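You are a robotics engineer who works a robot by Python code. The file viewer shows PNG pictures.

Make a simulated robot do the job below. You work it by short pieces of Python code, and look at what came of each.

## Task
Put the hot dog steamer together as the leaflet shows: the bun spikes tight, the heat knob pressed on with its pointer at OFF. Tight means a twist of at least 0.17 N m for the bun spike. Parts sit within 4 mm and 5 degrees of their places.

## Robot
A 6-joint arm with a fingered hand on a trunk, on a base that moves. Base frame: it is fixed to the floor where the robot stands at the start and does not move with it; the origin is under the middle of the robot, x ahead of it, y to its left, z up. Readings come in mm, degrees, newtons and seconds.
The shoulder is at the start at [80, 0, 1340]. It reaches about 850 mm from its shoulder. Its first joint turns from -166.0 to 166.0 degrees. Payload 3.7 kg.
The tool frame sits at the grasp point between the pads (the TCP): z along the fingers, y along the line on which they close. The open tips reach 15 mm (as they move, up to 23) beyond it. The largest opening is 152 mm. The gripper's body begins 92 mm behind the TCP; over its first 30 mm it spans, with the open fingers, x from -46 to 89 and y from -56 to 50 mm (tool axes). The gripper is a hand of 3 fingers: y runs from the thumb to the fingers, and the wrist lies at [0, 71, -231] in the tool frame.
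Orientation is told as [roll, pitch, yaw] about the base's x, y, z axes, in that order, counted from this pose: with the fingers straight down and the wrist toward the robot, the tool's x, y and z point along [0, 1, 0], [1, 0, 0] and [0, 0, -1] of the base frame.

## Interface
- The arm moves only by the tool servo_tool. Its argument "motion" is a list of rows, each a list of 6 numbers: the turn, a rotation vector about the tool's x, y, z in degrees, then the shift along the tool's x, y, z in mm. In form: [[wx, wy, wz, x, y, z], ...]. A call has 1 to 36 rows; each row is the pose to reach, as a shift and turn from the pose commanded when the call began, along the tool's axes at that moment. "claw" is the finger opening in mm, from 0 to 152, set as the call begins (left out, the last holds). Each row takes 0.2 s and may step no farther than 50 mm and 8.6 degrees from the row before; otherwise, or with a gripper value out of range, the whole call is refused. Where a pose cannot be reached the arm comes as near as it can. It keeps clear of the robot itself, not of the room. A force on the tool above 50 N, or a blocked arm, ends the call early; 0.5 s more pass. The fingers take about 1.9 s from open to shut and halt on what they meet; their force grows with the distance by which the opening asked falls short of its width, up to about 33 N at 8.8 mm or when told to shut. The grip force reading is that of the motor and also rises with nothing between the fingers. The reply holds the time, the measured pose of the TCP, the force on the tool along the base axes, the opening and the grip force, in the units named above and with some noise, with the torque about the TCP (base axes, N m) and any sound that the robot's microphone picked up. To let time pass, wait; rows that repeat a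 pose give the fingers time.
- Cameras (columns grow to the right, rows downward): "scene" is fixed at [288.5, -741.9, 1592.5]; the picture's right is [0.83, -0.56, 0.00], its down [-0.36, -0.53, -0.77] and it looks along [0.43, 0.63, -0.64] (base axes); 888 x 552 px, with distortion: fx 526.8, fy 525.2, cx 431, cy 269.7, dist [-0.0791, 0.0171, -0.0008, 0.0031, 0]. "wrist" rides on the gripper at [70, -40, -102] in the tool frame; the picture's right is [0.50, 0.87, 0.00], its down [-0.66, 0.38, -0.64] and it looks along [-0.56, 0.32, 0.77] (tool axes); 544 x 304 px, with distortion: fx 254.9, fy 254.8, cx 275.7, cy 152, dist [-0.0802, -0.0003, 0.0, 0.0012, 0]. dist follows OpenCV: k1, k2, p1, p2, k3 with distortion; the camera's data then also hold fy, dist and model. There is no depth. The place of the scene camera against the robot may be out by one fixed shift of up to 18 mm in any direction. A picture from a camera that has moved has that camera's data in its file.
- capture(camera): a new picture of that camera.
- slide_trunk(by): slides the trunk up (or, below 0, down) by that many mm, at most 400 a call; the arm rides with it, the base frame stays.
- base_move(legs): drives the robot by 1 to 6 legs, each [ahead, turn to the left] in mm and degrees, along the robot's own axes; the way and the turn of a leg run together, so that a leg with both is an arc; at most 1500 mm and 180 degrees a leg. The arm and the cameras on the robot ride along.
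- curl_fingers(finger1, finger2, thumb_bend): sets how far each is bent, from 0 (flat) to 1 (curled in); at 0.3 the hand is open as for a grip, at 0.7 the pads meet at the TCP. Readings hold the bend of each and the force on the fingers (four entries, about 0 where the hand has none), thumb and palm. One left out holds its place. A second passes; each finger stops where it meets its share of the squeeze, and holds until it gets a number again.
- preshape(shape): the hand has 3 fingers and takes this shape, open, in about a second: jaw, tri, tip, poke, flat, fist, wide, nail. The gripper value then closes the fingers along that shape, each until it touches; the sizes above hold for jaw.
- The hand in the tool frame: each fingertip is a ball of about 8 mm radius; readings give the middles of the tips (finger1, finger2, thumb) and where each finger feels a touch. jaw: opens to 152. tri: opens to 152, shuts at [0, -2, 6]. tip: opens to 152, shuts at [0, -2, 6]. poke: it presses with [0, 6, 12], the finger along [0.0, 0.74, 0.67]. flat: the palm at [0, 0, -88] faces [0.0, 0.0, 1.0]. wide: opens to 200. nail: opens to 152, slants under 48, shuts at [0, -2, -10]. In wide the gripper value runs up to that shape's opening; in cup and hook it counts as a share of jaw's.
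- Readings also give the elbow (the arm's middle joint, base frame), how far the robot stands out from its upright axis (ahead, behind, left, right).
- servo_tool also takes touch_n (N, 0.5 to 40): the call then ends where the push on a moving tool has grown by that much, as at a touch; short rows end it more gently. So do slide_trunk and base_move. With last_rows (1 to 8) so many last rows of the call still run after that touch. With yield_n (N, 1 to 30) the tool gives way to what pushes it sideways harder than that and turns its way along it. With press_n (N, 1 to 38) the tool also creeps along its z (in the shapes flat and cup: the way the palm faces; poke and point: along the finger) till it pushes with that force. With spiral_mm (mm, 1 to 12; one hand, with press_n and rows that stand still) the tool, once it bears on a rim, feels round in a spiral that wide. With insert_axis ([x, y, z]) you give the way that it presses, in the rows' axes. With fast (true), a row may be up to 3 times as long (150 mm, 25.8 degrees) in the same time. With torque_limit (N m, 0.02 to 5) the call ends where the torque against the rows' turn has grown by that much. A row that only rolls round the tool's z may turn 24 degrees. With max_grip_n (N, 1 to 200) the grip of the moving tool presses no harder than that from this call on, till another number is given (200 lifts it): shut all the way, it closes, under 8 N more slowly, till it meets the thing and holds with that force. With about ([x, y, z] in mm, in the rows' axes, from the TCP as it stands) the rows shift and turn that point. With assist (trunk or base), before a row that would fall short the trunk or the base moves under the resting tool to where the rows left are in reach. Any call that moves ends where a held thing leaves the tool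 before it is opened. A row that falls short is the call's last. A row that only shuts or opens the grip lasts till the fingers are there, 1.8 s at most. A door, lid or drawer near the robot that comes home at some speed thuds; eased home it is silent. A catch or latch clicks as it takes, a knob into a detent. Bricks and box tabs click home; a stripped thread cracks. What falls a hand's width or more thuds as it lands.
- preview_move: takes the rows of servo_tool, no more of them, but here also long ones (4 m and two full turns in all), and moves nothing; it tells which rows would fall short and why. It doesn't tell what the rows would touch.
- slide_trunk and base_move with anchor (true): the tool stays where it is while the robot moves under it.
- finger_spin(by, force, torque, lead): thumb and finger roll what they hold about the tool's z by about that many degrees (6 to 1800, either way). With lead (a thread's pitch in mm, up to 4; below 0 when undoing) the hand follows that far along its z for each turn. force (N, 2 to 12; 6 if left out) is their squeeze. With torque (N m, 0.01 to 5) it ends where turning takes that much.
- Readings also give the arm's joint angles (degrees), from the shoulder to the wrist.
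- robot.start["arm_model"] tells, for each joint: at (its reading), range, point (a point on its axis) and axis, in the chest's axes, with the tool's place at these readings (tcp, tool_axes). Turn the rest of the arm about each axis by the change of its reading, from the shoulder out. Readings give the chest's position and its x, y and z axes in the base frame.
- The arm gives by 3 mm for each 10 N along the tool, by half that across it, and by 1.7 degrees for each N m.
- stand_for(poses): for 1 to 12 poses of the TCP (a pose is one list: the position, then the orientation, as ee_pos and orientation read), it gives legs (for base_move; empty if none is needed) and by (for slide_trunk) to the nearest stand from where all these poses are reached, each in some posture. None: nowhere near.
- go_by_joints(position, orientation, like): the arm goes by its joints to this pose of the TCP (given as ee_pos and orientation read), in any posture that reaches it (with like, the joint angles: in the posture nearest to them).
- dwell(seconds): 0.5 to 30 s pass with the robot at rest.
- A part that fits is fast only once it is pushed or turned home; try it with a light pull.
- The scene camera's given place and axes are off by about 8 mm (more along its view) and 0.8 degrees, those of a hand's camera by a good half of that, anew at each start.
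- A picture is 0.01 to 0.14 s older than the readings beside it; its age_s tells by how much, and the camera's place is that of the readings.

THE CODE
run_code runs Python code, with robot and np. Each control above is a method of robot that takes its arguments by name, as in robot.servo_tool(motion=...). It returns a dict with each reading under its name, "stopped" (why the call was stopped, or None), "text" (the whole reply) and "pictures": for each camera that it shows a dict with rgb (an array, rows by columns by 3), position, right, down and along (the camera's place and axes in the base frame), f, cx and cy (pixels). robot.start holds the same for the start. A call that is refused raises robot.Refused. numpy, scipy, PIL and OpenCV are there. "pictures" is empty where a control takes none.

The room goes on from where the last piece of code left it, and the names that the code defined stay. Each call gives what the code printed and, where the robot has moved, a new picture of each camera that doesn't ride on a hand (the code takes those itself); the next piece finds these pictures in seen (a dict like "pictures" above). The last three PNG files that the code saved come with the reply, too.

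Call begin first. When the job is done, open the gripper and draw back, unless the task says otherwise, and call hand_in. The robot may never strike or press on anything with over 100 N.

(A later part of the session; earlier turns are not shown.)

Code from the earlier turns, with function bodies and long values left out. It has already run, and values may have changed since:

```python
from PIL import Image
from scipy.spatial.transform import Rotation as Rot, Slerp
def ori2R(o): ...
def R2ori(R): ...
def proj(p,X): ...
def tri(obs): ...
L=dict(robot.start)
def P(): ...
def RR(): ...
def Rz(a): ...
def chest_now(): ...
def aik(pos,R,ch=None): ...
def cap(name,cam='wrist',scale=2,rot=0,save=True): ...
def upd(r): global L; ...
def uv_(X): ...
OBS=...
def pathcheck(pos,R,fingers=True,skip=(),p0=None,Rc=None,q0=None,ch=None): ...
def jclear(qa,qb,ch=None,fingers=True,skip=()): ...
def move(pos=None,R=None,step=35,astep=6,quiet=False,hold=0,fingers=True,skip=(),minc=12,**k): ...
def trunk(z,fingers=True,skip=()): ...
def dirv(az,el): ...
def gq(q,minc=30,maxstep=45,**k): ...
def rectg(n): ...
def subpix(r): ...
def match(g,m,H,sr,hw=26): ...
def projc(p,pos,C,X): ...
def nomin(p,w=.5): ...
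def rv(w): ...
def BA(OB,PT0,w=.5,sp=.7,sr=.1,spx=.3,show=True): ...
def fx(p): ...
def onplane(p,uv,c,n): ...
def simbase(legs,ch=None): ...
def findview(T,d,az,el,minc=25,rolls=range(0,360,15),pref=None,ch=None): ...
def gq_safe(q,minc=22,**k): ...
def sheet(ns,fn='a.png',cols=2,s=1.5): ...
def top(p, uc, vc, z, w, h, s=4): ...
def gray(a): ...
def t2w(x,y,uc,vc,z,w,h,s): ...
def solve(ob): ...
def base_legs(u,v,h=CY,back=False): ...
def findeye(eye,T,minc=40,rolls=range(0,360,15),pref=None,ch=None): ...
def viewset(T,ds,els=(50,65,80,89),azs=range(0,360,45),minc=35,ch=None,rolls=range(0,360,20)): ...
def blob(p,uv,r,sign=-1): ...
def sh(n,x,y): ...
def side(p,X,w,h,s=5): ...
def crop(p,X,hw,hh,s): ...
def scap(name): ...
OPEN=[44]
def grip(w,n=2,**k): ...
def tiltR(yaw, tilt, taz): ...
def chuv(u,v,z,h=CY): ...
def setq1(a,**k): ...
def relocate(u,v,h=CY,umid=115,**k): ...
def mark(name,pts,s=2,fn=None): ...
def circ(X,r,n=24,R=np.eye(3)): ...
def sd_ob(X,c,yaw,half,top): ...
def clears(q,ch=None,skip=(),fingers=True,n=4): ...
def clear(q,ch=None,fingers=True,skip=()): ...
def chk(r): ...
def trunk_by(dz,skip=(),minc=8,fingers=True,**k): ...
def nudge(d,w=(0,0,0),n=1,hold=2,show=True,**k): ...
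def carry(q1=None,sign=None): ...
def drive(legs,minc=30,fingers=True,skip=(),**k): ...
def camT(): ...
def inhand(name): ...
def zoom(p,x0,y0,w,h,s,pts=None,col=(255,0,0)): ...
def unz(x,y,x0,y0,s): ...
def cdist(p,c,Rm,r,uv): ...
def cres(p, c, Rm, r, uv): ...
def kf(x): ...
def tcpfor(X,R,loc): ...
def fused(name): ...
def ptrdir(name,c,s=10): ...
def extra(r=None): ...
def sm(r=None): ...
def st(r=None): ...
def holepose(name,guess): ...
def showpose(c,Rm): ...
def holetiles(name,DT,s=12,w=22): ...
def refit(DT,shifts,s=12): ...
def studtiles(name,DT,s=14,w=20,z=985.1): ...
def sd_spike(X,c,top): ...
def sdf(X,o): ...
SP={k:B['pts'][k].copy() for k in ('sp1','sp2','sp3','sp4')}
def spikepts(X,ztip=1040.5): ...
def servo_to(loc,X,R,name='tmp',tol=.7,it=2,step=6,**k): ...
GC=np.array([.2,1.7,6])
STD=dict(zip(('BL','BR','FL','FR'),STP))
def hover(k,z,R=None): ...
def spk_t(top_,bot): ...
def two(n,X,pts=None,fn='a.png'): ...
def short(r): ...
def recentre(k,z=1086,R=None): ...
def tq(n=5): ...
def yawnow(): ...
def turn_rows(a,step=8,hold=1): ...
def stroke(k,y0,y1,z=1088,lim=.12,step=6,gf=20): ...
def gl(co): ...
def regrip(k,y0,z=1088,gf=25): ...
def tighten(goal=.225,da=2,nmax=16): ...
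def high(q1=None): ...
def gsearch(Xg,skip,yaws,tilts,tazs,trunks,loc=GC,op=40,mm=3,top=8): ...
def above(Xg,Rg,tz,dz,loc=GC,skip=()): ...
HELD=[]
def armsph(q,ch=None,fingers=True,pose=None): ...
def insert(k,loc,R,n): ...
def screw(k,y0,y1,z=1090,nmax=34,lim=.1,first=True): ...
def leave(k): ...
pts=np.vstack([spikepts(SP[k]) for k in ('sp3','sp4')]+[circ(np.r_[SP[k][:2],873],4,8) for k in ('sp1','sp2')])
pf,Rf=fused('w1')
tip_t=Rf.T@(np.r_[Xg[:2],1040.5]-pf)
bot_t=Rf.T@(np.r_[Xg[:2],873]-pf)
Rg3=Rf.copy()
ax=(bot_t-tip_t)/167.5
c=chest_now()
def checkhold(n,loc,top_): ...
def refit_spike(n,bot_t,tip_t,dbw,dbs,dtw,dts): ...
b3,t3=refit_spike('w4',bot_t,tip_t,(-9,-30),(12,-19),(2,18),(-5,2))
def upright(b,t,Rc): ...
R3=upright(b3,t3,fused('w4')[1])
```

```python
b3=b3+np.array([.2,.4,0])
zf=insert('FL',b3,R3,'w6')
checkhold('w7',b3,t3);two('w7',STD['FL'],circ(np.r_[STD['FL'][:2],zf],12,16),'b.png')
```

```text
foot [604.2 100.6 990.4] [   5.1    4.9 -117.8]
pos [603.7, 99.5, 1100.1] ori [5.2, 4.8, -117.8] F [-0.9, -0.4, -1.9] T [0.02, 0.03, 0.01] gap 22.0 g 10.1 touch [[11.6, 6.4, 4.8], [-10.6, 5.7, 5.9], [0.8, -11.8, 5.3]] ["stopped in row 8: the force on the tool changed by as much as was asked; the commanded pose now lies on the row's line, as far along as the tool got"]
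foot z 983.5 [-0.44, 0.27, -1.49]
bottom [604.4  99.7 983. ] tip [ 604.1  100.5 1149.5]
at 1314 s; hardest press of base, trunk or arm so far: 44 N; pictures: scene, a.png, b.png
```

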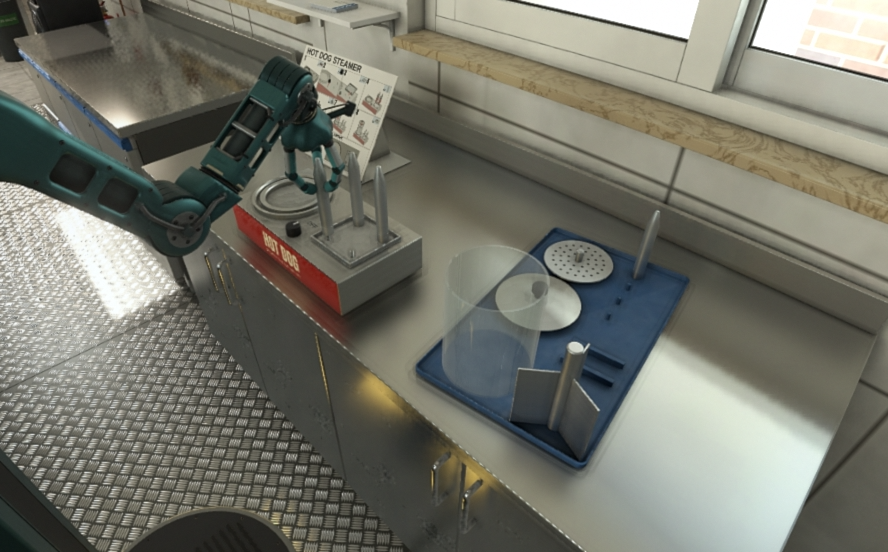

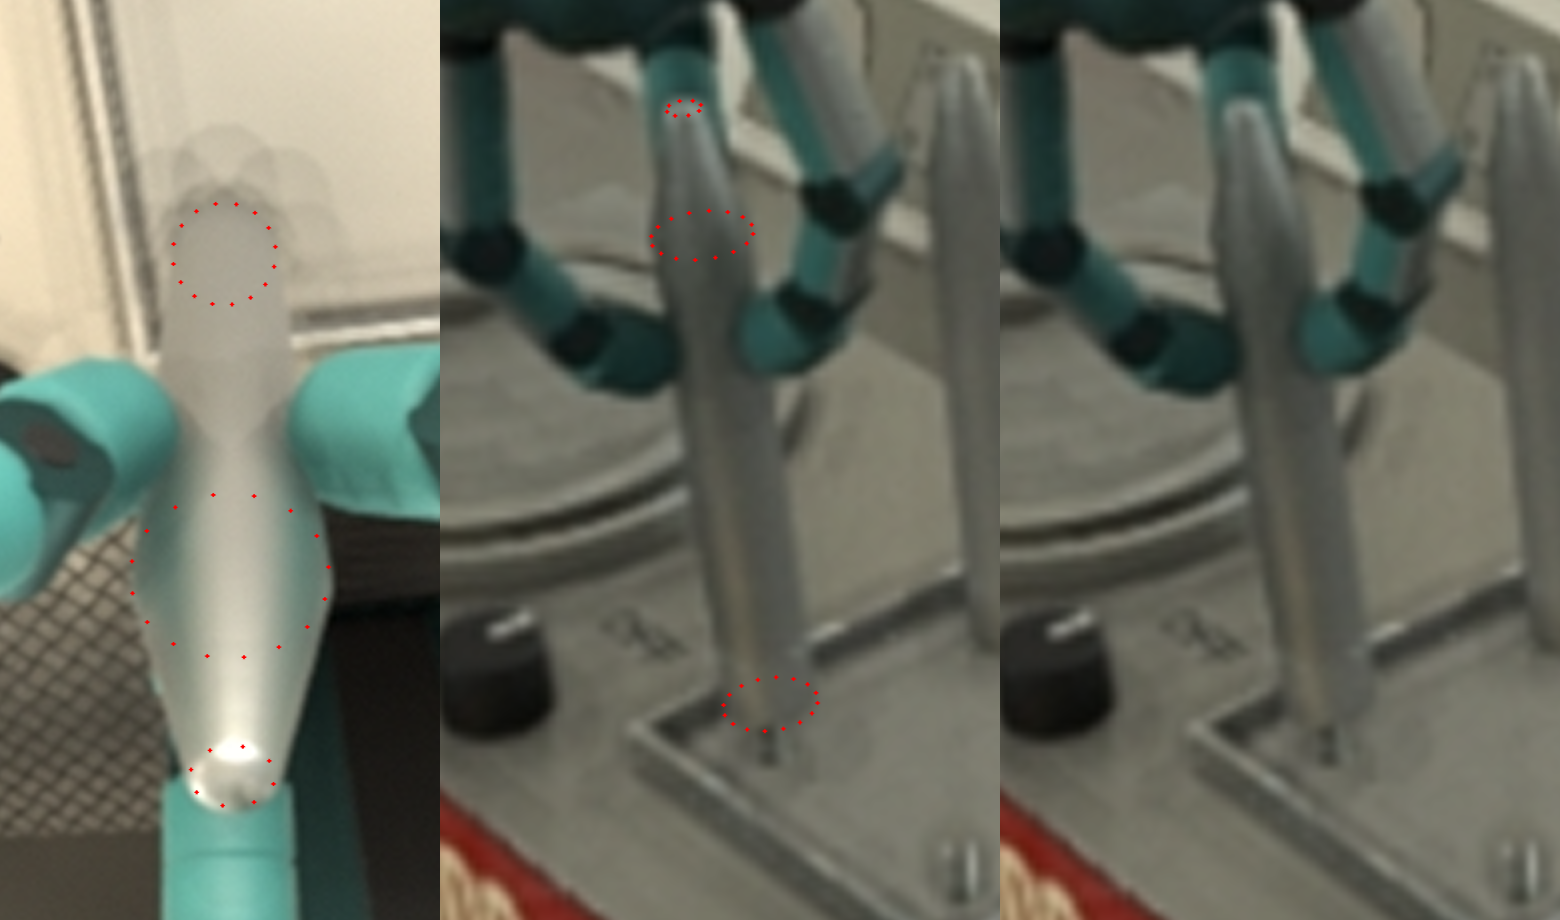

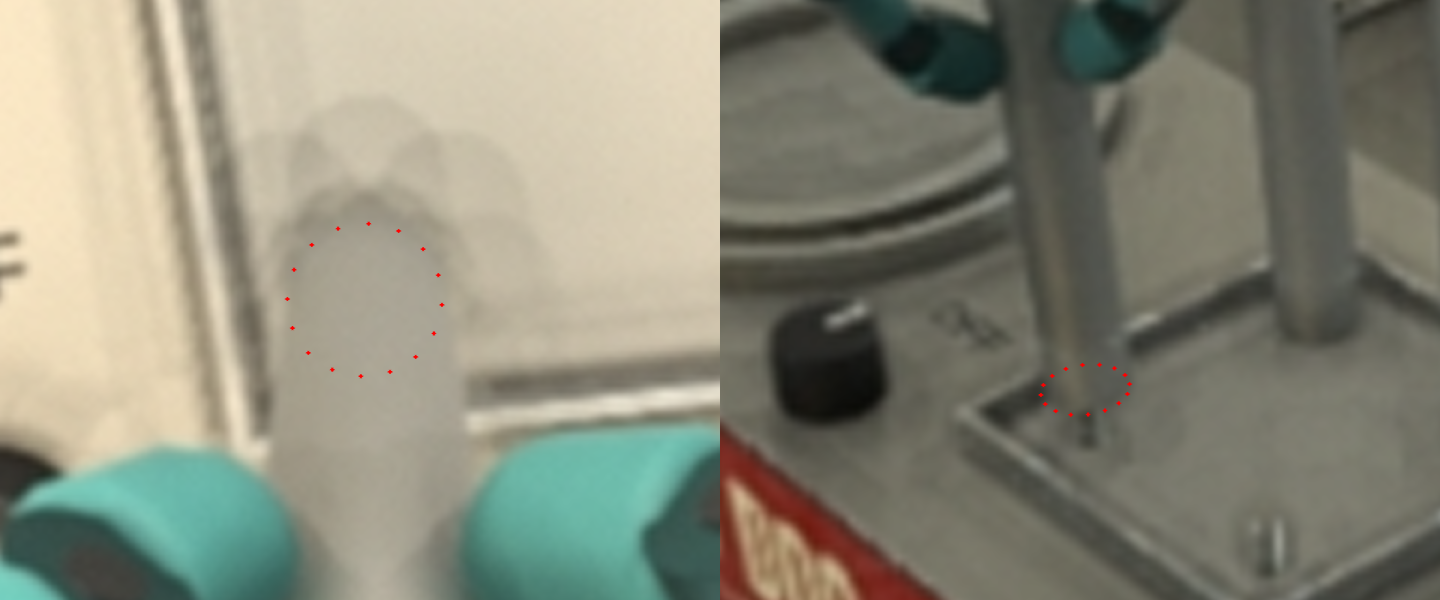

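```python
z1=P()[2];axd=(RR().T@np.array([0,0,-1.])).tolist()
try:
    r=upd(robot.servo_tool(motion=[[0]*6]*12,press_n=3,insert_axis=axd))
except robot.Refused as e:
    print('refused',e);r=nudge([0,0,-16],n=16,hold=2,touch_n=5)
sm(r);print(zf+P()[2]-z1)
checkhold('w8',b3,t3)
```

```text
pos [603.1, 100.7, 1089.1] ori [5.0, 4.9, -117.8] F [-0.44, 0.13, -1.08] T [-0.03, 0.05, 0.01] gap 22.9 g 10.0 touch [[9.2, 5.6, 4.5], [-9.6, 6.2, 6.1], [0.3, -12.1, 4.9]] 
972.1146316307095
bottom [604.1  99.7 970.7] tip [ 603.9  100.1 1137.2]
at 1317 s; hardest press of base, trunk or arm so far: 44 N; pictures: scene, a.png
```

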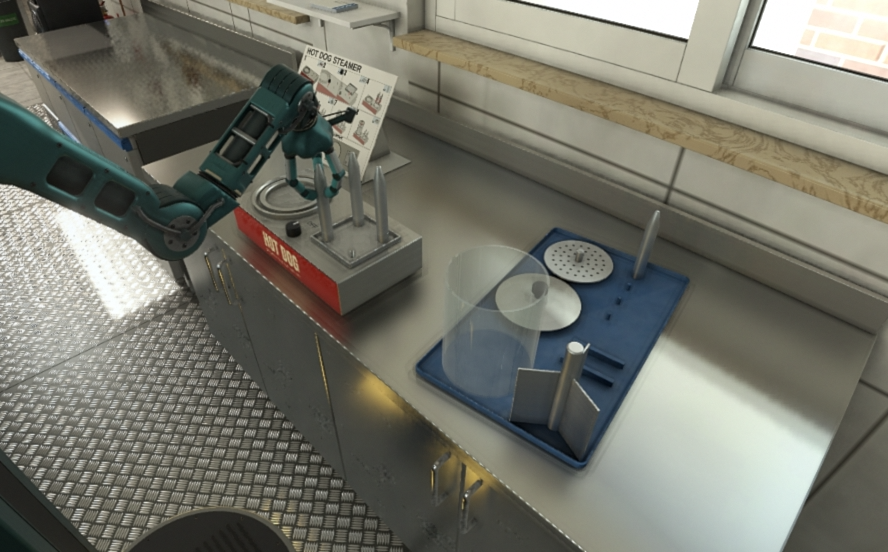

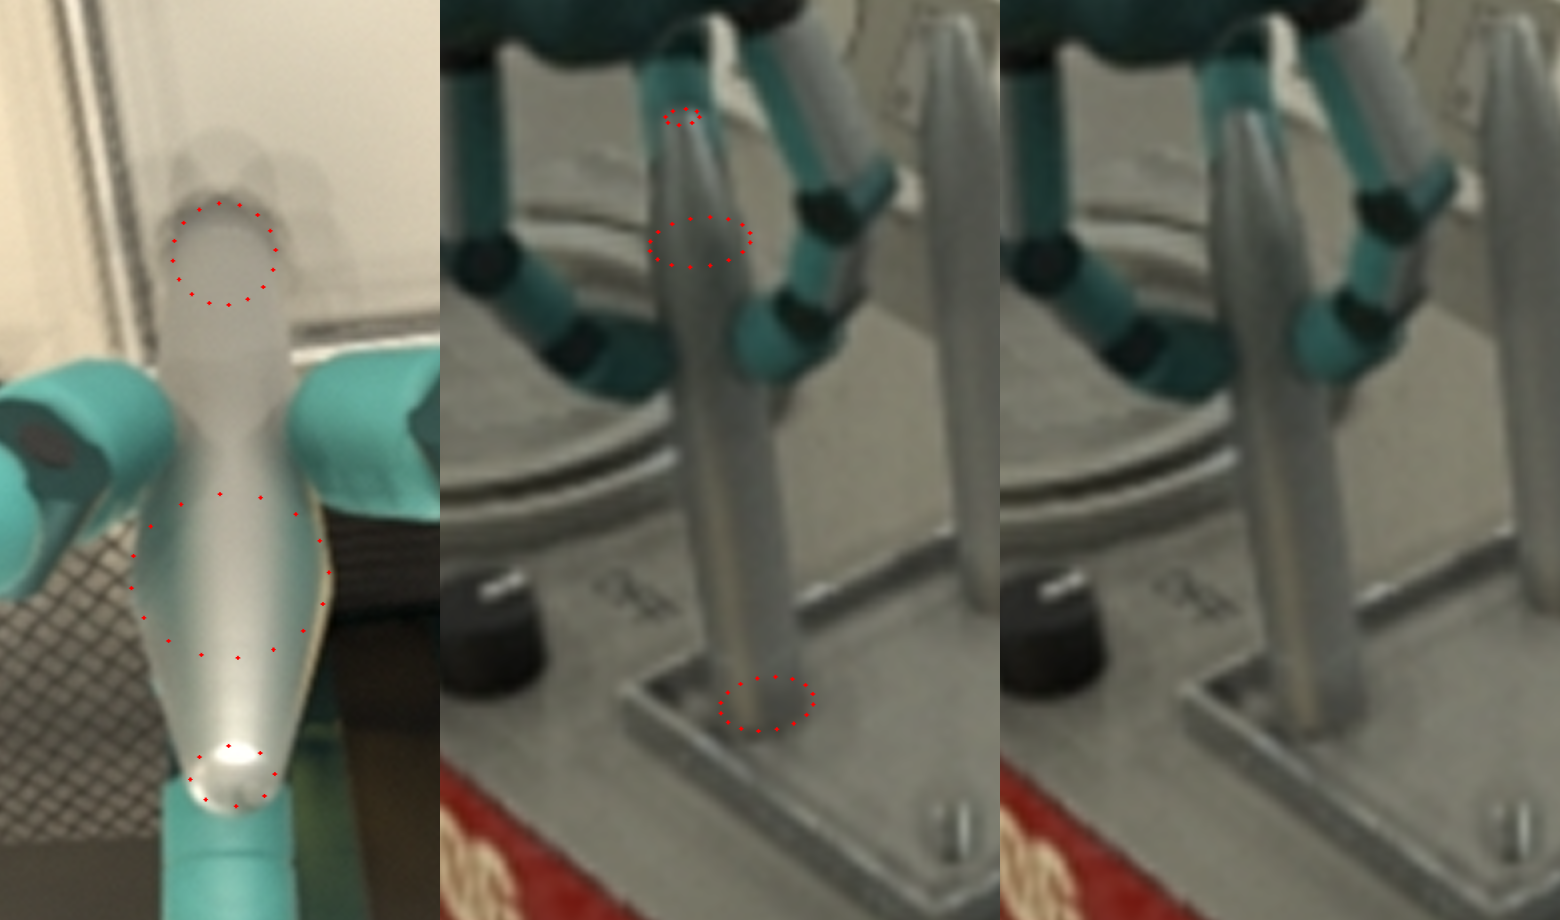

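```python
def startturn(b,t,a=20):
    axd=(RR().T@np.array([0,0,-1.]));pt=t+(b-t)*(6-t[2])/(b[2]-t[2])
    r=upd(robot.servo_tool(motion=[[0]*6]*6,press_n=3,insert_axis=axd.tolist()));sm(r)
    n=int(a/3);rows=[np.r_[axd*a*i/n,0,0,0].tolist() for i in range(1,n+1)];rows+=[rows[-1]]*2
    r=upd(robot.servo_tool(motion=rows,about=pt.tolist(),torque_limit=.12));sm(r)
startturn(b3,t3,20)
s=screw('FL',272,222,first=False)
cap('w9',save=False);scap('w9s');two('w9',STD['FL'],circ(np.r_[STD['FL'][:2],968],12,16),'b.png')
```

```text
pos [603.0, 100.7, 1089.1] ori [5.1, 4.8, -117.7] F [-1.26, 0.75, 1.43] T [0.0, 0.03, 0.02] gap 23.6 g 9.7 touch [[9.5, 5.9, 5.7], [-10.8, 5.6, 6.2], [1.0, -12.3, 4.2]] 
pos [603.0, 101.6, 1089.4] ori [5.0, 4.9, -138.0] F [-1.84, -1.15, -0.63] T [0.01, 0.03, 0.0] gap 22.9 g 9.8 touch [[10.9, 6.0, 5.5], [-10.5, 7.1, 5.8], [1.7, -11.7, 5.1]] 
stopped in row 4: the torque grew by the amount asked; the commanded pose is now the measured one
[(50, 0.04, 3, 15), (99, 0.03, 0, 11), (149, 0.04, 3, 15), (199, 0.0, 2, 15), (249, 0.0, 3, 15), (299, 0.03, 3, 15), (349, 0.05, 4, 15), (399, 0.07, 2, 14), (448, 0.01, 1, 11), (498, 0.01, 2, 10), (548, 0.02, 1, 10), (598, 0.06, 1, 11), (648, -0.01, 1, 11), (697, 0.02, 1, 10), (747, 0.06, 1, 10), (797, 0.02, 1, 10), (847, 0.0, 3, 15), (897, 0.01, 3, 15), (947, 0.04, 2, 11), (997, 0.03, 1, 10), (1047, 0.05, 2, 10), (1097, 0.08, 1, 15), (1116, 0.04, 1, 15)]
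t 1485.5 pos [604.1, 100.8, 1090.1] ori [-0.4, 0.4, -106.7] F [-1.1, -0.8, -0.2] gap 19.3 g 14.8 q [-3.8, 35.7, 0.0, 83.8, 34.0, -95.1, 131.7] ['stopped in row 4: the torque grew by the amount asked; the commanded pose is now the measured one']
at 1486 s; hardest press of base, trunk or arm so far: 44 N; pictures: scene, b.png
```

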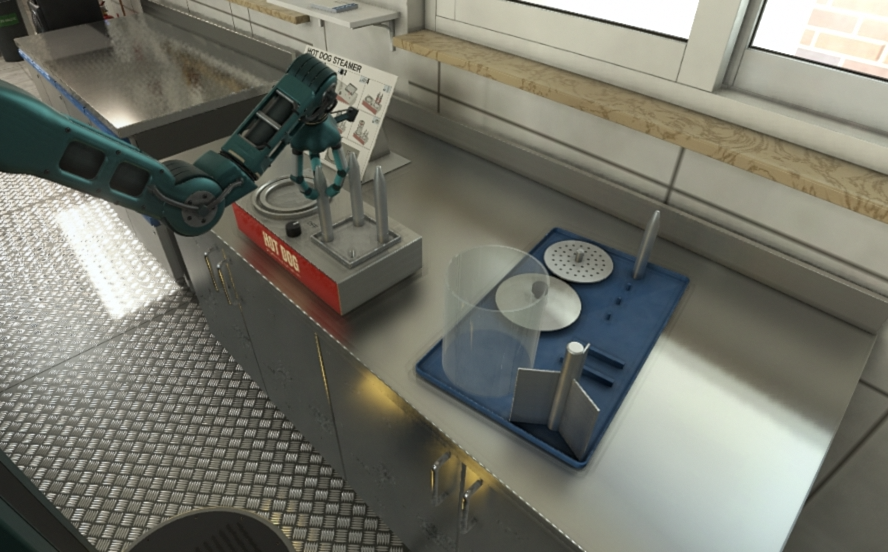

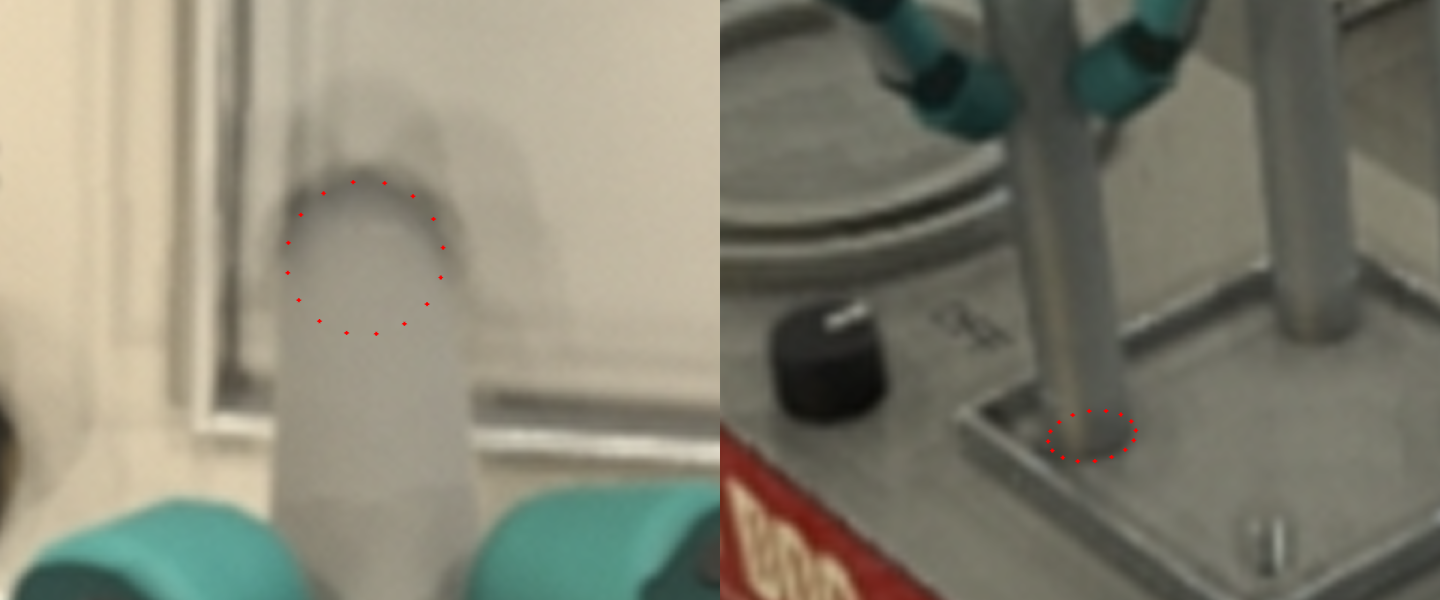

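```python
r=regrip('FL',268,1090);sm(r);print(tq())
tighten(goal=.24,da=3,nmax=14);print(tq(8))
```

```text
pos [603.7, 101.9, 1089.2] ori [0.2, 0.1, -91.8] F [0.65, -1.41, -0.03] T [-0.02, -0.04, 0.01] gap 20.5 g 24.4 touch [[9.3, 6.8, 5.4], [-11.3, 5.5, 4.9], [0.3, -11.4, 4.5]] 
(0.028, [0.7, -1.8, -0.1])
265.5 (0.128, [1.0, -2.1, 0.2]) 25.1 [22.7, 22.8, 0.0, 0.0, 20.4, 0.0] []
262.5 (0.15, [0.9, -1.7, -0.1]) 24.5 [22.5, 22.9, 0.0, 0.0, 20.1, 0.0] []
259.6 (0.143, [2.3, 0.1, -0.1]) 25.2 [23.2, 22.7, 0.0, 0.1, 20.2, 0.1] []
256.6 (0.165, [0.8, -2.2, 0.1]) 24.7 [23.1, 23.5, 0.0, 0.0, 19.7, 0.0] []
253.5 (0.188, [0.7, -2.3, -0.2]) 24.8 [23.0, 23.8, 0.1, 0.0, 18.4, 0.1] []
250.7 (0.202, [1.0, -2.0, -0.2]) 25.3 [23.3, 23.7, 0.1, 0.0, 18.4, 0.1] []
247.7 (0.238, [0.6, -2.1, -0.2]) 25.0 [23.4, 23.7, 0.0, 0.0, 17.6, 0.0] []
244.7 (0.218, [0.2, -2.4, -2.2]) 25.3 [23.3, 23.8, 0.1, 0.0, 17.1, 0.0] []
241.6 (0.245, [0.3, -2.3, -0.2]) 24.7 [23.9, 23.5, 0.0, 0.0, 17.4, 0.0] []
(0.226, [0.4, -2.4, 0.1])
at 1527 s; hardest press of base, trunk or arm so far: 44 N; pictures: scene
```

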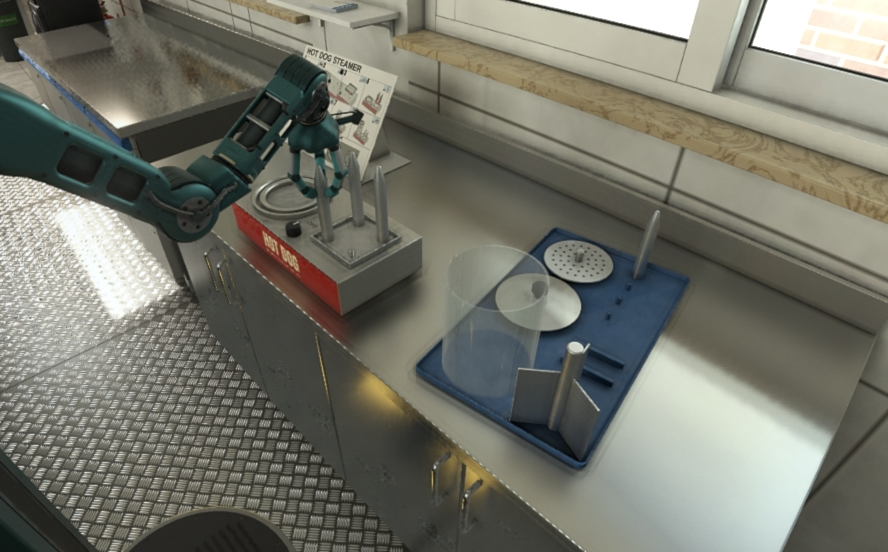

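```python
tighten(goal=.24,da=3,nmax=1);print(tq(6))
leave('FL');relocate(236,-505)
print(chest_now())
res4=gsearch(np.r_[SP['sp4'][:2],986],('sp4',),range(195,241,5),[18,20,22,24,26],[180,195],range(1160,1301,20),top=10,mm=8)
```

```text
238.5 (0.242, [0.7, -1.9, 0.1]) 24.7 [23.5, 23.0, 0.1, 0.1, 17.0, 0.0] []
(0.238, [0.5, -2.1, -0.0])
pos [604.1, 101.5, 1186.7] ori [0.0, 0.2, -121.7] F [0.8, -0.4, -0.2] T [-0.01, 0.0, -0.03] gap 36.0 g 0.0 touch None 
pos [604.8, 102.1, 1245.3] ori [0.0, 0.2, -121.7] F [-0.9, -0.3, -1.5] T [0.0, 0.0, -0.01] gap 36.0 g 0.0 touch None 
t 1540.6 pos [674.3, 112.8, 1308.5] ori [-0.1, 0.2, -129.8] F [-0.1, -0.1, -0.5] gap 36.0 g 0.1 q [-5.4, 65.1, 0.0, 73.4, 21.8, -102.7, 157.7] 
t 1542.2 pos [504.7, 359.7, 1307.9] ori [0.0, -0.1, -100.5] F [0.2, 0.4, 0.1] gap 36.0 g 0.2 q [-35.3, 65.1, 0.0, 73.5, 21.3, -102.9, 158.0] 
   base [ 118.7 -501.3 1478.3] 11.2 clear (158, 'tip', 'iBL') gap 36.0 0.0
   base [ 239.5 -506.1 1477.5] 8.2 clear (162, 'tip', 'iBR') gap 36.0 0.0
(np.float64(324.3), np.float64(-456.4), np.float64(1477.5), np.float64(8.244348591828794))
(22, -28, 1200, 205, 195, np.float64(14.4), [(28, 'fore', 'glass'), (49, 'finger', 'wall')], array([ -3.,  80.,   0.,  18.,  16., -38., 158.]))
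(22, -20, 1180, 205, 195, np.float64(13.3), [(20, 'upper', 'glass'), (49, 'finger', 'wall')], array([ -3.,  81.,   0.,  20.,  15., -41., 159.]))
(22, -15, 1160, 205, 195, np.float64(12.9), [(15, 'upper', 'glass'), (45, 'upper', 'divp')], array([ -3.,  84.,   0.,  18.,  15., -42., 159.]))
(24, -42, 1240, 215, 180, np.float64(11.0), [(42, 'fore', 'glass'), (53, 'cam', 'wall')], array([ -4.,  79.,   0.,  13.,  21., -33., 140.]))
(24, -40, 1240, 215, 180, np.float64(12.0), [(40, 'fore', 'glass'), (53, 'cam', 'wall')], array([ -4.,  78.,   0.,  14.,  21., -34., 141.]))
(24, -38, 1240, 215, 195, np.float64(15.6), [(38, 'fore', 'glass'), (52, 'cam', 'wall')], array([ -2.,  76.,   0.,  18.,  30., -36., 137.]))
(24, -35, 1260, 205, 180, np.float64(12.5), [(35, 'fore', 'glass'), (51, 'finger', 'wall')], array([ -5.,  74.,   0.,  17.,   8., -30., 159.]))
(24, -32, 1260, 205, 195, np.float64(17.9), [(32, 'fore', 'glass'), (51, 'finger', 'wall')], array([ -3.,  73.,   0.,  22.,  19., -32., 154.]))
(24, -30, 1200, 220, 195, np.float64(17.2), [(30, 'upper', 'glass'), (49, 'cam', 'wall')], array([ -1.,  79.,   0.,  19.,  31., -43., 133.]))
(24, -27, 1200, 220, 180, np.float64(16.1), [(27, 'fore', 'glass'), (49, 'cam', 'wall')], array([ -3.,  80.,   0.,  18.,  22., -42., 137.]))
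at 1553 s; hardest press of base, trunk or arm so far: 44 N; pictures: scene
```

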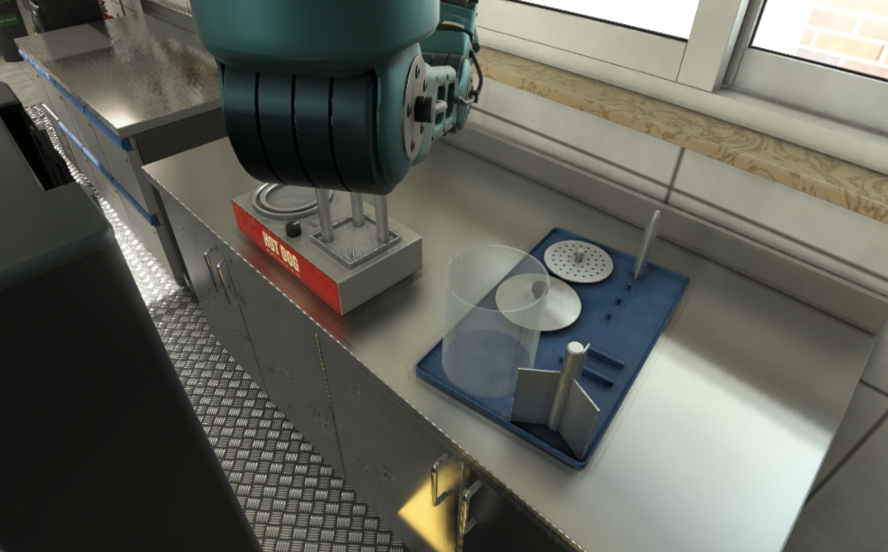

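```python
res4=gsearch(np.r_[SP['sp4'][:2],986],('sp4',),range(204,217,2),[22,23],[190,195],range(1210,1261,10),top=6,mm=12)
grip(42,3,max_grip_n=7)
t_,_,tz,y_,ta,*_r=[r for r in res4 if r[0]==23 and r[1]<-33][0];print(t_,tz,y_,ta)
Rg=tiltR(y_,t_,ta);Xg=np.r_[SP['sp4'][:2],986]
above(Xg,Rg,tz,85)
servo_to(GC,Xg+[0,0,85],Rg,'x0',tol=.6);st()
pts=np.vstack([spikepts(SP[k]) for k in ('sp4',)]+[circ(np.r_[SP[k][:2],873],4,8) for k in ('sp1','sp2','sp3')])
mark('x0',pts,2.5,'b.png');print(clears(L['joint angles']))
```

```text
(22, -35, 1220, 204, 190, np.float64(12.9), [(35, 'fore', 'glass'), (49, 'finger', 'wall')], array([ -4.,  80.,   0.,  15.,  13., -34., 159.]))
(22, -32, 1210, 206, 190, np.float64(14.0), [(32, 'fore', 'glass'), (49, 'finger', 'wall')], array([ -3.,  80.,   0.,  16.,  15., -36., 156.]))
(22, -31, 1210, 204, 195, np.float64(13.3), [(31, 'fore', 'glass'), (49, 'finger', 'wall')], array([ -3.,  79.,   0.,  18.,  16., -37., 159.]))
(23, -41, 1250, 204, 195, np.float64(13.6), [(41, 'fore', 'glass'), (50, 'finger', 'wall')], array([ -3.,  76.,   0.,  16.,  18., -31., 155.]))
(23, -40, 1240, 208, 195, np.float64(13.5), [(40, 'fore', 'glass'), (51, 'finger', 'wall')], array([ -2.,  77.,   0.,  16.,  23., -33., 149.]))
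(23, -39, 1230, 212, 190, np.float64(13.2), [(39, 'fore', 'glass'), (52, 'finger', 'wall')], array([ -3.,  79.,   0.,  15.,  23., -35., 144.]))
23 1250 204 195
Traceback (most recent call last):
  File "code139", line 6, in <module>
    above(Xg,Rg,tz,85)
    ~~~~~^^^^^^^^^^^^^
  File "code119", line 4, in above
    q=[q for m,q in aik(pg,Rg,ch) if q[6]>0 and q[3]>8][0]
      ~~~~~~~~~~~~~~~~~~~~~~~~~~~~~~~~~~~~~~~~~~~~~~~~~^^^
IndexError: list index out of range
at 1555 s; hardest press of base, trunk or arm so far: 44 N; pictures: scene
```

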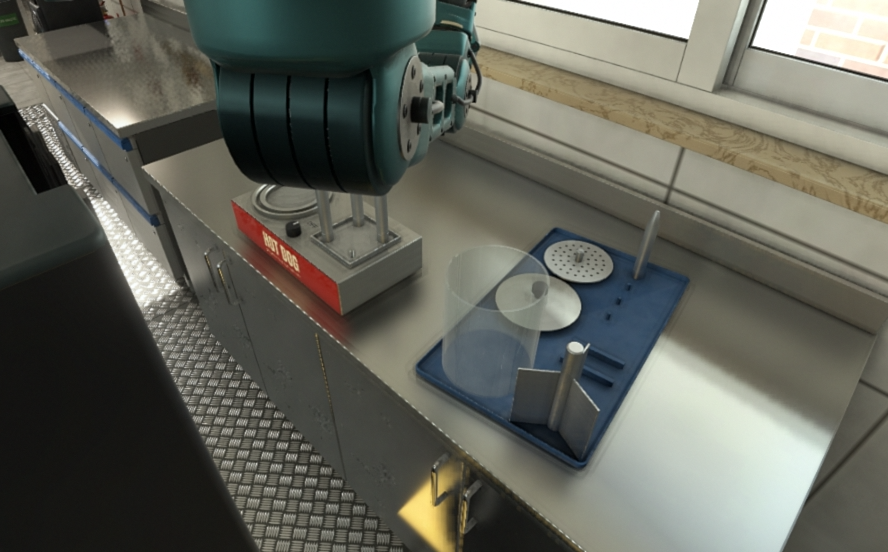

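```python
print(uv_(chest_now()[:3]),chest_now()[3])
cs=[]
for i in range(4): upd(robot.dwell(seconds=.5));cs.append(np.r_[uv_(chest_now()[:3]),chest_now()[3]])
print(np.array(cs))
res4=gsearch(np.r_[SP['sp4'][:2],986],('sp4',),range(204,217,2),[23,24,25],[190,195],range(1220,1281,10),top=0,mm=14)
for t_ in (23,24,25):
    for r in [r for r in res4 if r[0]==t_][:3]: print(r)
```

```text
[ 236.5 -504.2 1478.3] 8.256511347505299
[[ 235.  -505.4 1478.4    8.3]
 [ 234.7 -505.3 1478.4    8.3]
 [ 234.8 -505.3 1478.4    8.3]
 [ 234.9 -505.4 1478.4    8.3]]
(24, -30, 1220, 208, 195, np.float64(15.1), [(30, 'fore', 'glass'), (52, 'finger', 'wall')], array([ -2.,  78.,   0.,  17.,  22., -35., 149.]))
(24, -29, 1230, 206, 190, np.float64(15.9), [(29, 'fore', 'glass'), (51, 'finger', 'wall')], array([ -3.,  77.,   0.,  18.,  16., -33., 154.]))
(24, -28, 1230, 204, 195, np.float64(15.4), [(28, 'fore', 'glass'), (51, 'finger', 'wall')], array([ -3.,  77.,   0.,  19.,  17., -33., 157.]))
(25, -36, 1250, 208, 195, np.float64(14.5), [(36, 'fore', 'glass'), (53, 'finger', 'wall')], array([ -2.,  75.,   0.,  17.,  25., -30., 146.]))
(25, -34, 1230, 214, 195, np.float64(14.3), [(34, 'fore', 'glass'), (55, 'finger', 'wall')], array([ -2.,  77.,   0.,  16.,  30., -35., 137.]))
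(25, -34, 1260, 204, 190, np.float64(15.1), [(34, 'fore', 'glass'), (52, 'finger', 'wall')], array([ -3.,  74.,   0.,  17.,  16., -28., 156.]))
at 1557 s; hardest press of base, trunk or arm so far: 44 N; pictures: scene
```

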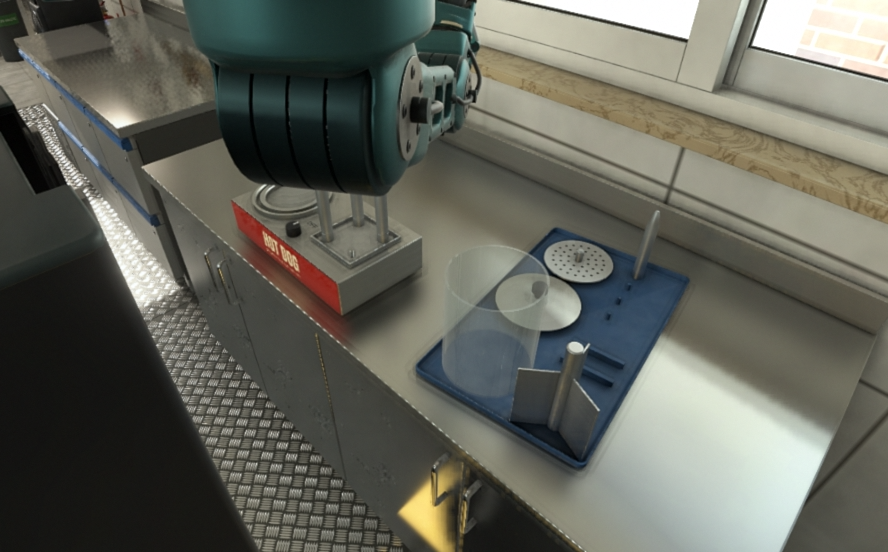

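```python
drive([[0,4],[6,0]]);upd(robot.dwell(seconds=1));print(uv_(chest_now()[:3]),chest_now()[3])
res4=gsearch(np.r_[SP['sp4'][:2],986],('sp4',),range(204,217,2),[22,23,24,25],[190,195],range(1220,1281,10),top=0,mm=16)
cand=sorted([r for r in res4 if r[1]<=-26],key=lambda r:(r[0],r[1]))
for r in cand[:4]: print(r)
t_,_,tz,y_,ta,*_r=cand[0]
Rg=tiltR(y_,t_,ta);Xg=np.r_[SP['sp4'][:2],986]
above(Xg,Rg,tz,85)
servo_to(GC,Xg+[0,0,85],Rg,'x0',tol=.6);st()
pts=np.vstack([spikepts(SP[k]) for k in ('sp4',)]+[circ(np.r_[SP[k][:2],873],4,8) for k in ('sp1','sp2','sp3')])
mark('x0',pts,2.5,'b.png');print(clears(L['joint angles']))
```

```text
base [ 238.4 -504.5 1477.6] 12.2 clear (164, 'tip', 'iBR') gap 42.2 0.1
[ 241.6 -504.9 1478.5] 12.180792719815438
(22, -34, 1230, 206, 195, np.float64(17.1), [(34, 'fore', 'glass'), (49, 'finger', 'wall')], array([  2.,  77.,   0.,  19.,  19., -36., 154.]))
(22, -34, 1230, 208, 190, np.float64(16.2), [(34, 'fore', 'glass'), (50, 'finger', 'wall')], array([  1.,  77.,   0.,  18.,  18., -36., 151.]))
(22, -32, 1220, 208, 195, np.float64(17.4), [(32, 'fore', 'glass'), (50, 'finger', 'wall')], array([  2.,  78.,   0.,  19.,  21., -38., 151.]))
(22, -32, 1220, 210, 190, np.float64(16.4), [(32, 'fore', 'glass'), (50, 'finger', 'wall')], array([  2.,  78.,   0.,  18.,  20., -38., 149.]))
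t 1561.0 pos [971.1, -295.6, 1309.0] ori [-0.1, -0.1, -135.7] F [0.1, 0.3, 0.0] gap 42.2 g 0.0 q [2.1, 65.5, 0.0, 73.0, 22.0, -102.8, 157.7] 
t 1563.9 pos [1139.0, -279.4, 1239.4] ori [4.4, 21.5, -152.9] F [0.2, -0.9, -0.5] gap 42.2 g 0.1 q [2.0, 78.1, 0.0, 16.7, 20.0, -35.6, 152.6] 
t 1566.3 pos [1140.0, -279.1, 1077.8] ori [4.4, 21.5, -152.8] F [0.6, 0.7, -0.2] gap 42.2 g 0.0 q [2.0, 77.8, 0.0, 17.9, 19.6, -36.4, 153.1] 
t 1567.7 pos [1142.1, -279.0, 1078.0] ori [4.4, 21.5, -153.4] F [-1.4, -0.2, -1.1] gap 42.2 g 0.0 q [1.9, 80.0, 0.0, 13.0, 20.1, -33.5, 152.4] 
[(24, 'tip', 'sp4'), (49, 'finger', 'wall'), (122, 'fore', 'glass'), (167, 'fore', 'divp')]
at 1568 s; hardest press of base, trunk or arm so far: 44 N; pictures: scene, b.png
```

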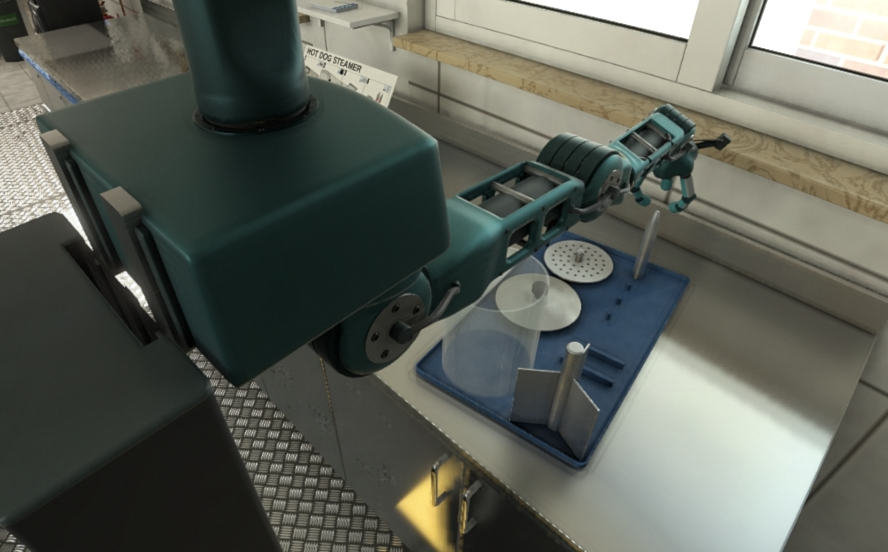

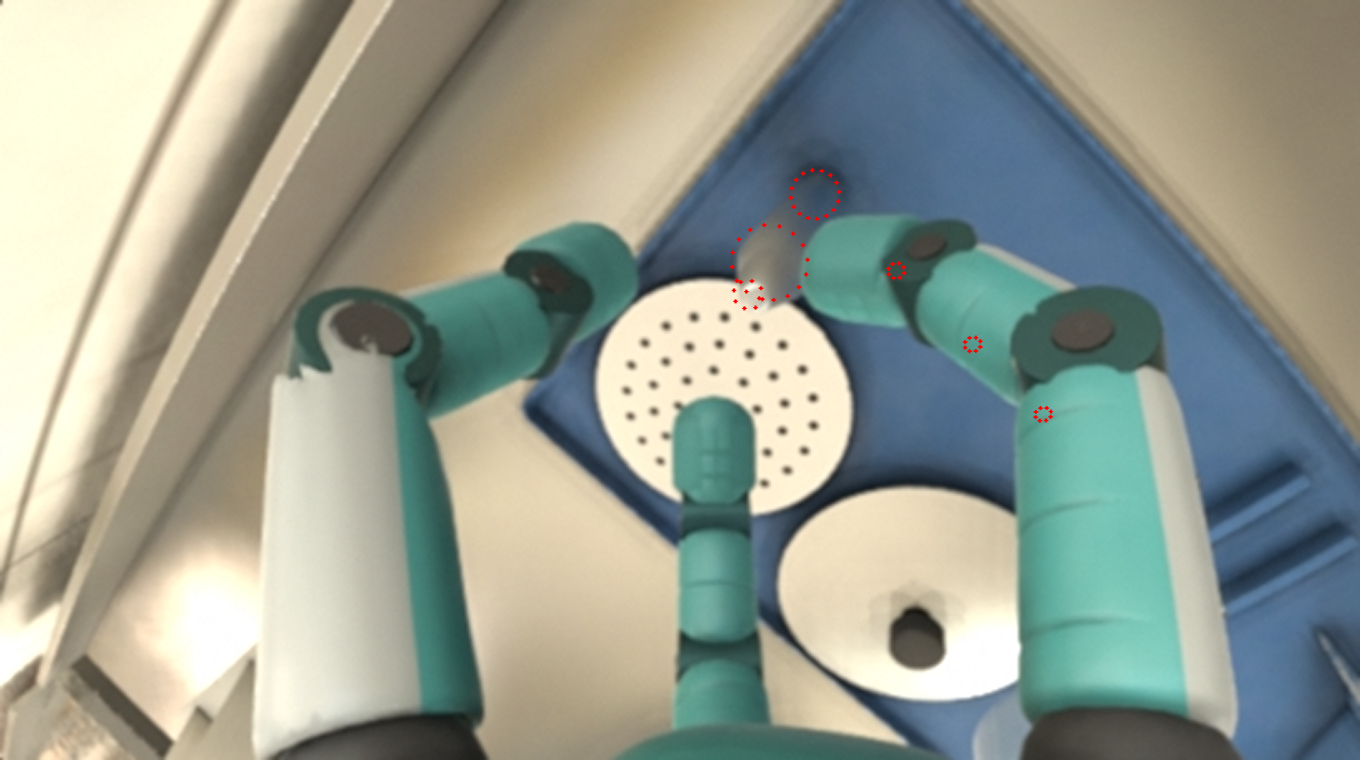

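```python
trunk_by(-85,skip=('sp4',),touch_n=4)
servo_to(GC,Xg,Rg,'x1',tol=.8);st();print(clears(L['joint angles']))
pf,Rf=fused('x1');tip_t=Rf.T@(np.r_[Xg[:2],1040.5]-pf);bot_t=Rf.T@(np.r_[Xg[:2],873]-pf);print(tip_t,bot_t);Rg4=Rf.copy()
r=grip(0,5,max_grip_n=7);sm(r);r=grip(0,3,max_grip_n=8);sm(r)
cap('x2',save=False)
ims=[zoom(inhand(n),220,10,140,230,3.5,spk_t(tip_t,bot_t)) for n in ('x1','x2')];Image.fromarray(np.hstack(ims)).save('a.png')
```

```text
t 1573.8 pos [1141.6, -278.1, 992.7] ori [4.4, 21.5, -153.4] F [-0.4, 0.1, -0.6] gap 42.2 g 0.0 q [1.9, 79.9, 0.0, 12.9, 20.2, -33.4, 152.3] 
t 1573.8 pos [1141.6, -278.1, 992.7] ori [4.4, 21.5, -153.4] F [-0.4, 0.1, -0.6] gap 42.2 g 0.0 q [1.9, 79.9, 0.0, 12.9, 20.2, -33.4, 152.3] 
[(6, 'tip', 'sp4'), (41, 'fore', 'glass'), (49, 'finger', 'wall'), (87, 'upper', 'divp')]
[  4.4 -17.8 -44.3] [ -7.7  43.6 111.1]
pos [1141.5, -278.1, 992.6] ori [4.4, 21.5, -153.4] F [-0.08, -0.13, 0.31] T [0.01, 0.02, 0.0] gap 18.8 g 7.3 touch [[12.3, 7.9, 6.7], [-11.0, 8.5, 7.8], [-0.2, -10.2, 3.0]] 
pos [1141.5, -278.1, 992.7] ori [4.4, 21.5, -153.4] F [-0.43, -0.14, -0.18] T [-0.03, 0.03, 0.01] gap 18.2 g 8.2 touch [[11.3, 8.0, 7.3], [-10.8, 7.7, 9.0], [0.2, -9.5, 3.4]]
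at 1577 s; hardest press of base, trunk or arm so far: 44 N; pictures: scene, a.png
```

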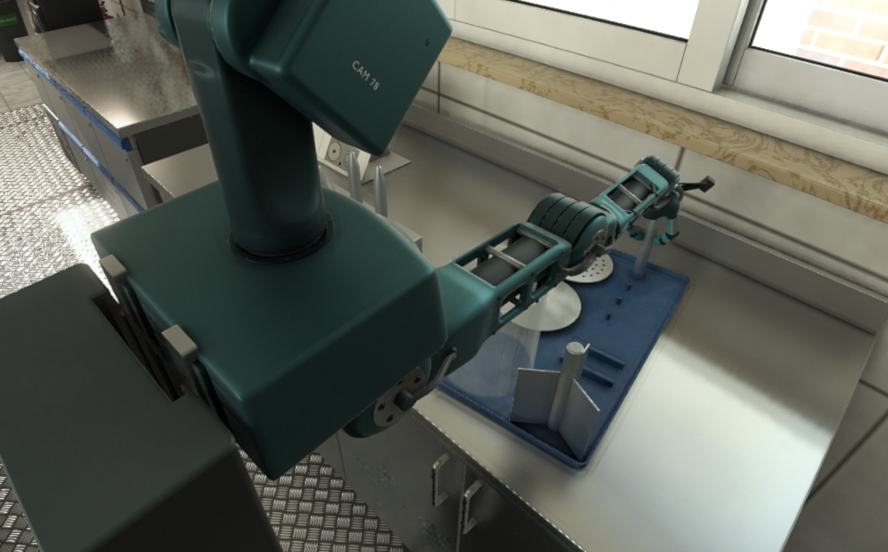

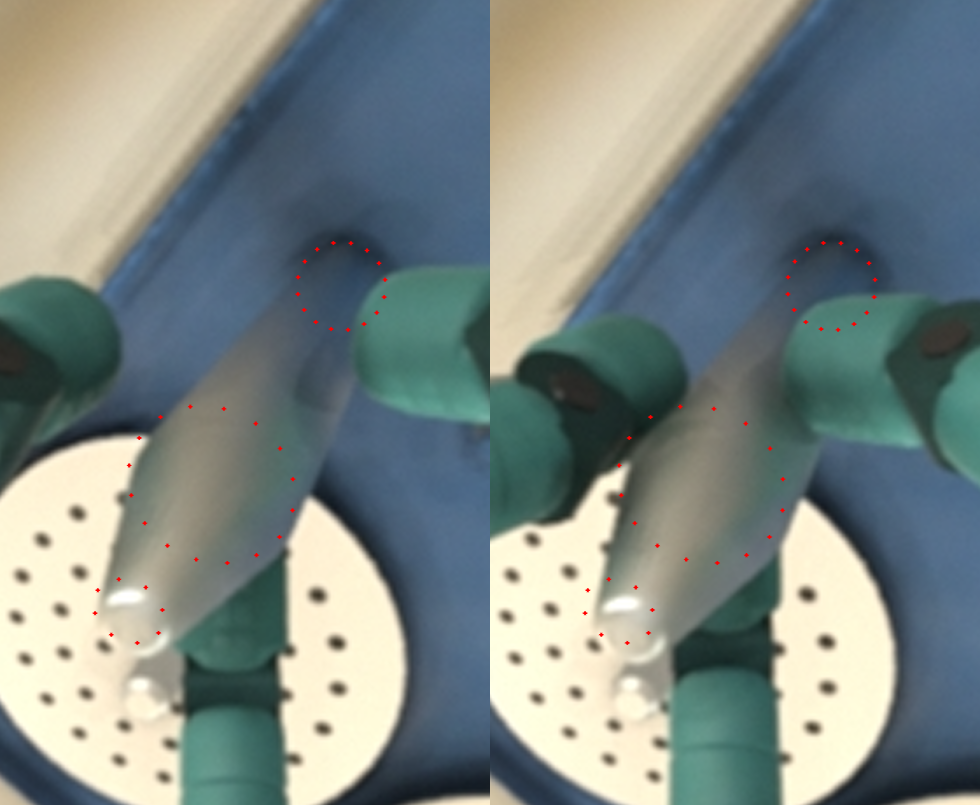

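```python
del OBS['sp4']
r=grip(0,2,max_grip_n=9)
trunk_by(10,touch_n=8);cap('x3',save=False);trunk_by(16,touch_n=8);print(tq(3))
cap('x4',save=False);sm(L)
ims=[zoom(inhand(n),220,10,140,230,3.5,spk_t(tip_t,bot_t)) for n in ('x2','x3','x4')];Image.fromarray(np.hstack(ims)).save('a.png')
```

```text
t 1579.2 pos [1142.2, -278.4, 1001.7] ori [4.4, 21.5, -153.4] F [-0.5, 0.5, -1.4] gap 17.9 g 8.8 q [1.9, 80.3, 0.0, 12.6, 20.1, -33.5, 152.4] 
t 1581.0 pos [1142.4, -278.0, 1017.4] ori [4.4, 21.5, -153.4] F [-0.5, 0.2, -1.0] gap 18.2 g 9.4 q [1.9, 81.8, 0.0, 10.4, 20.4, -32.9, 152.0] 
(0.013, [-0.1, -0.1, -1.9])
pos [1142.4, -277.9, 1018.0] ori [4.4, 21.5, -153.4] F [0.13, -0.02, -1.99] T [0.01, 0.0, 0.03] gap 17.9 g 8.6 touch [[11.3, 8.5, 6.9], [-10.6, 7.5, 6.6], [0.0, -9.2, 5.0]]
at 1583 s; hardest press of base, trunk or arm so far: 44 N; pictures: scene, a.png
```

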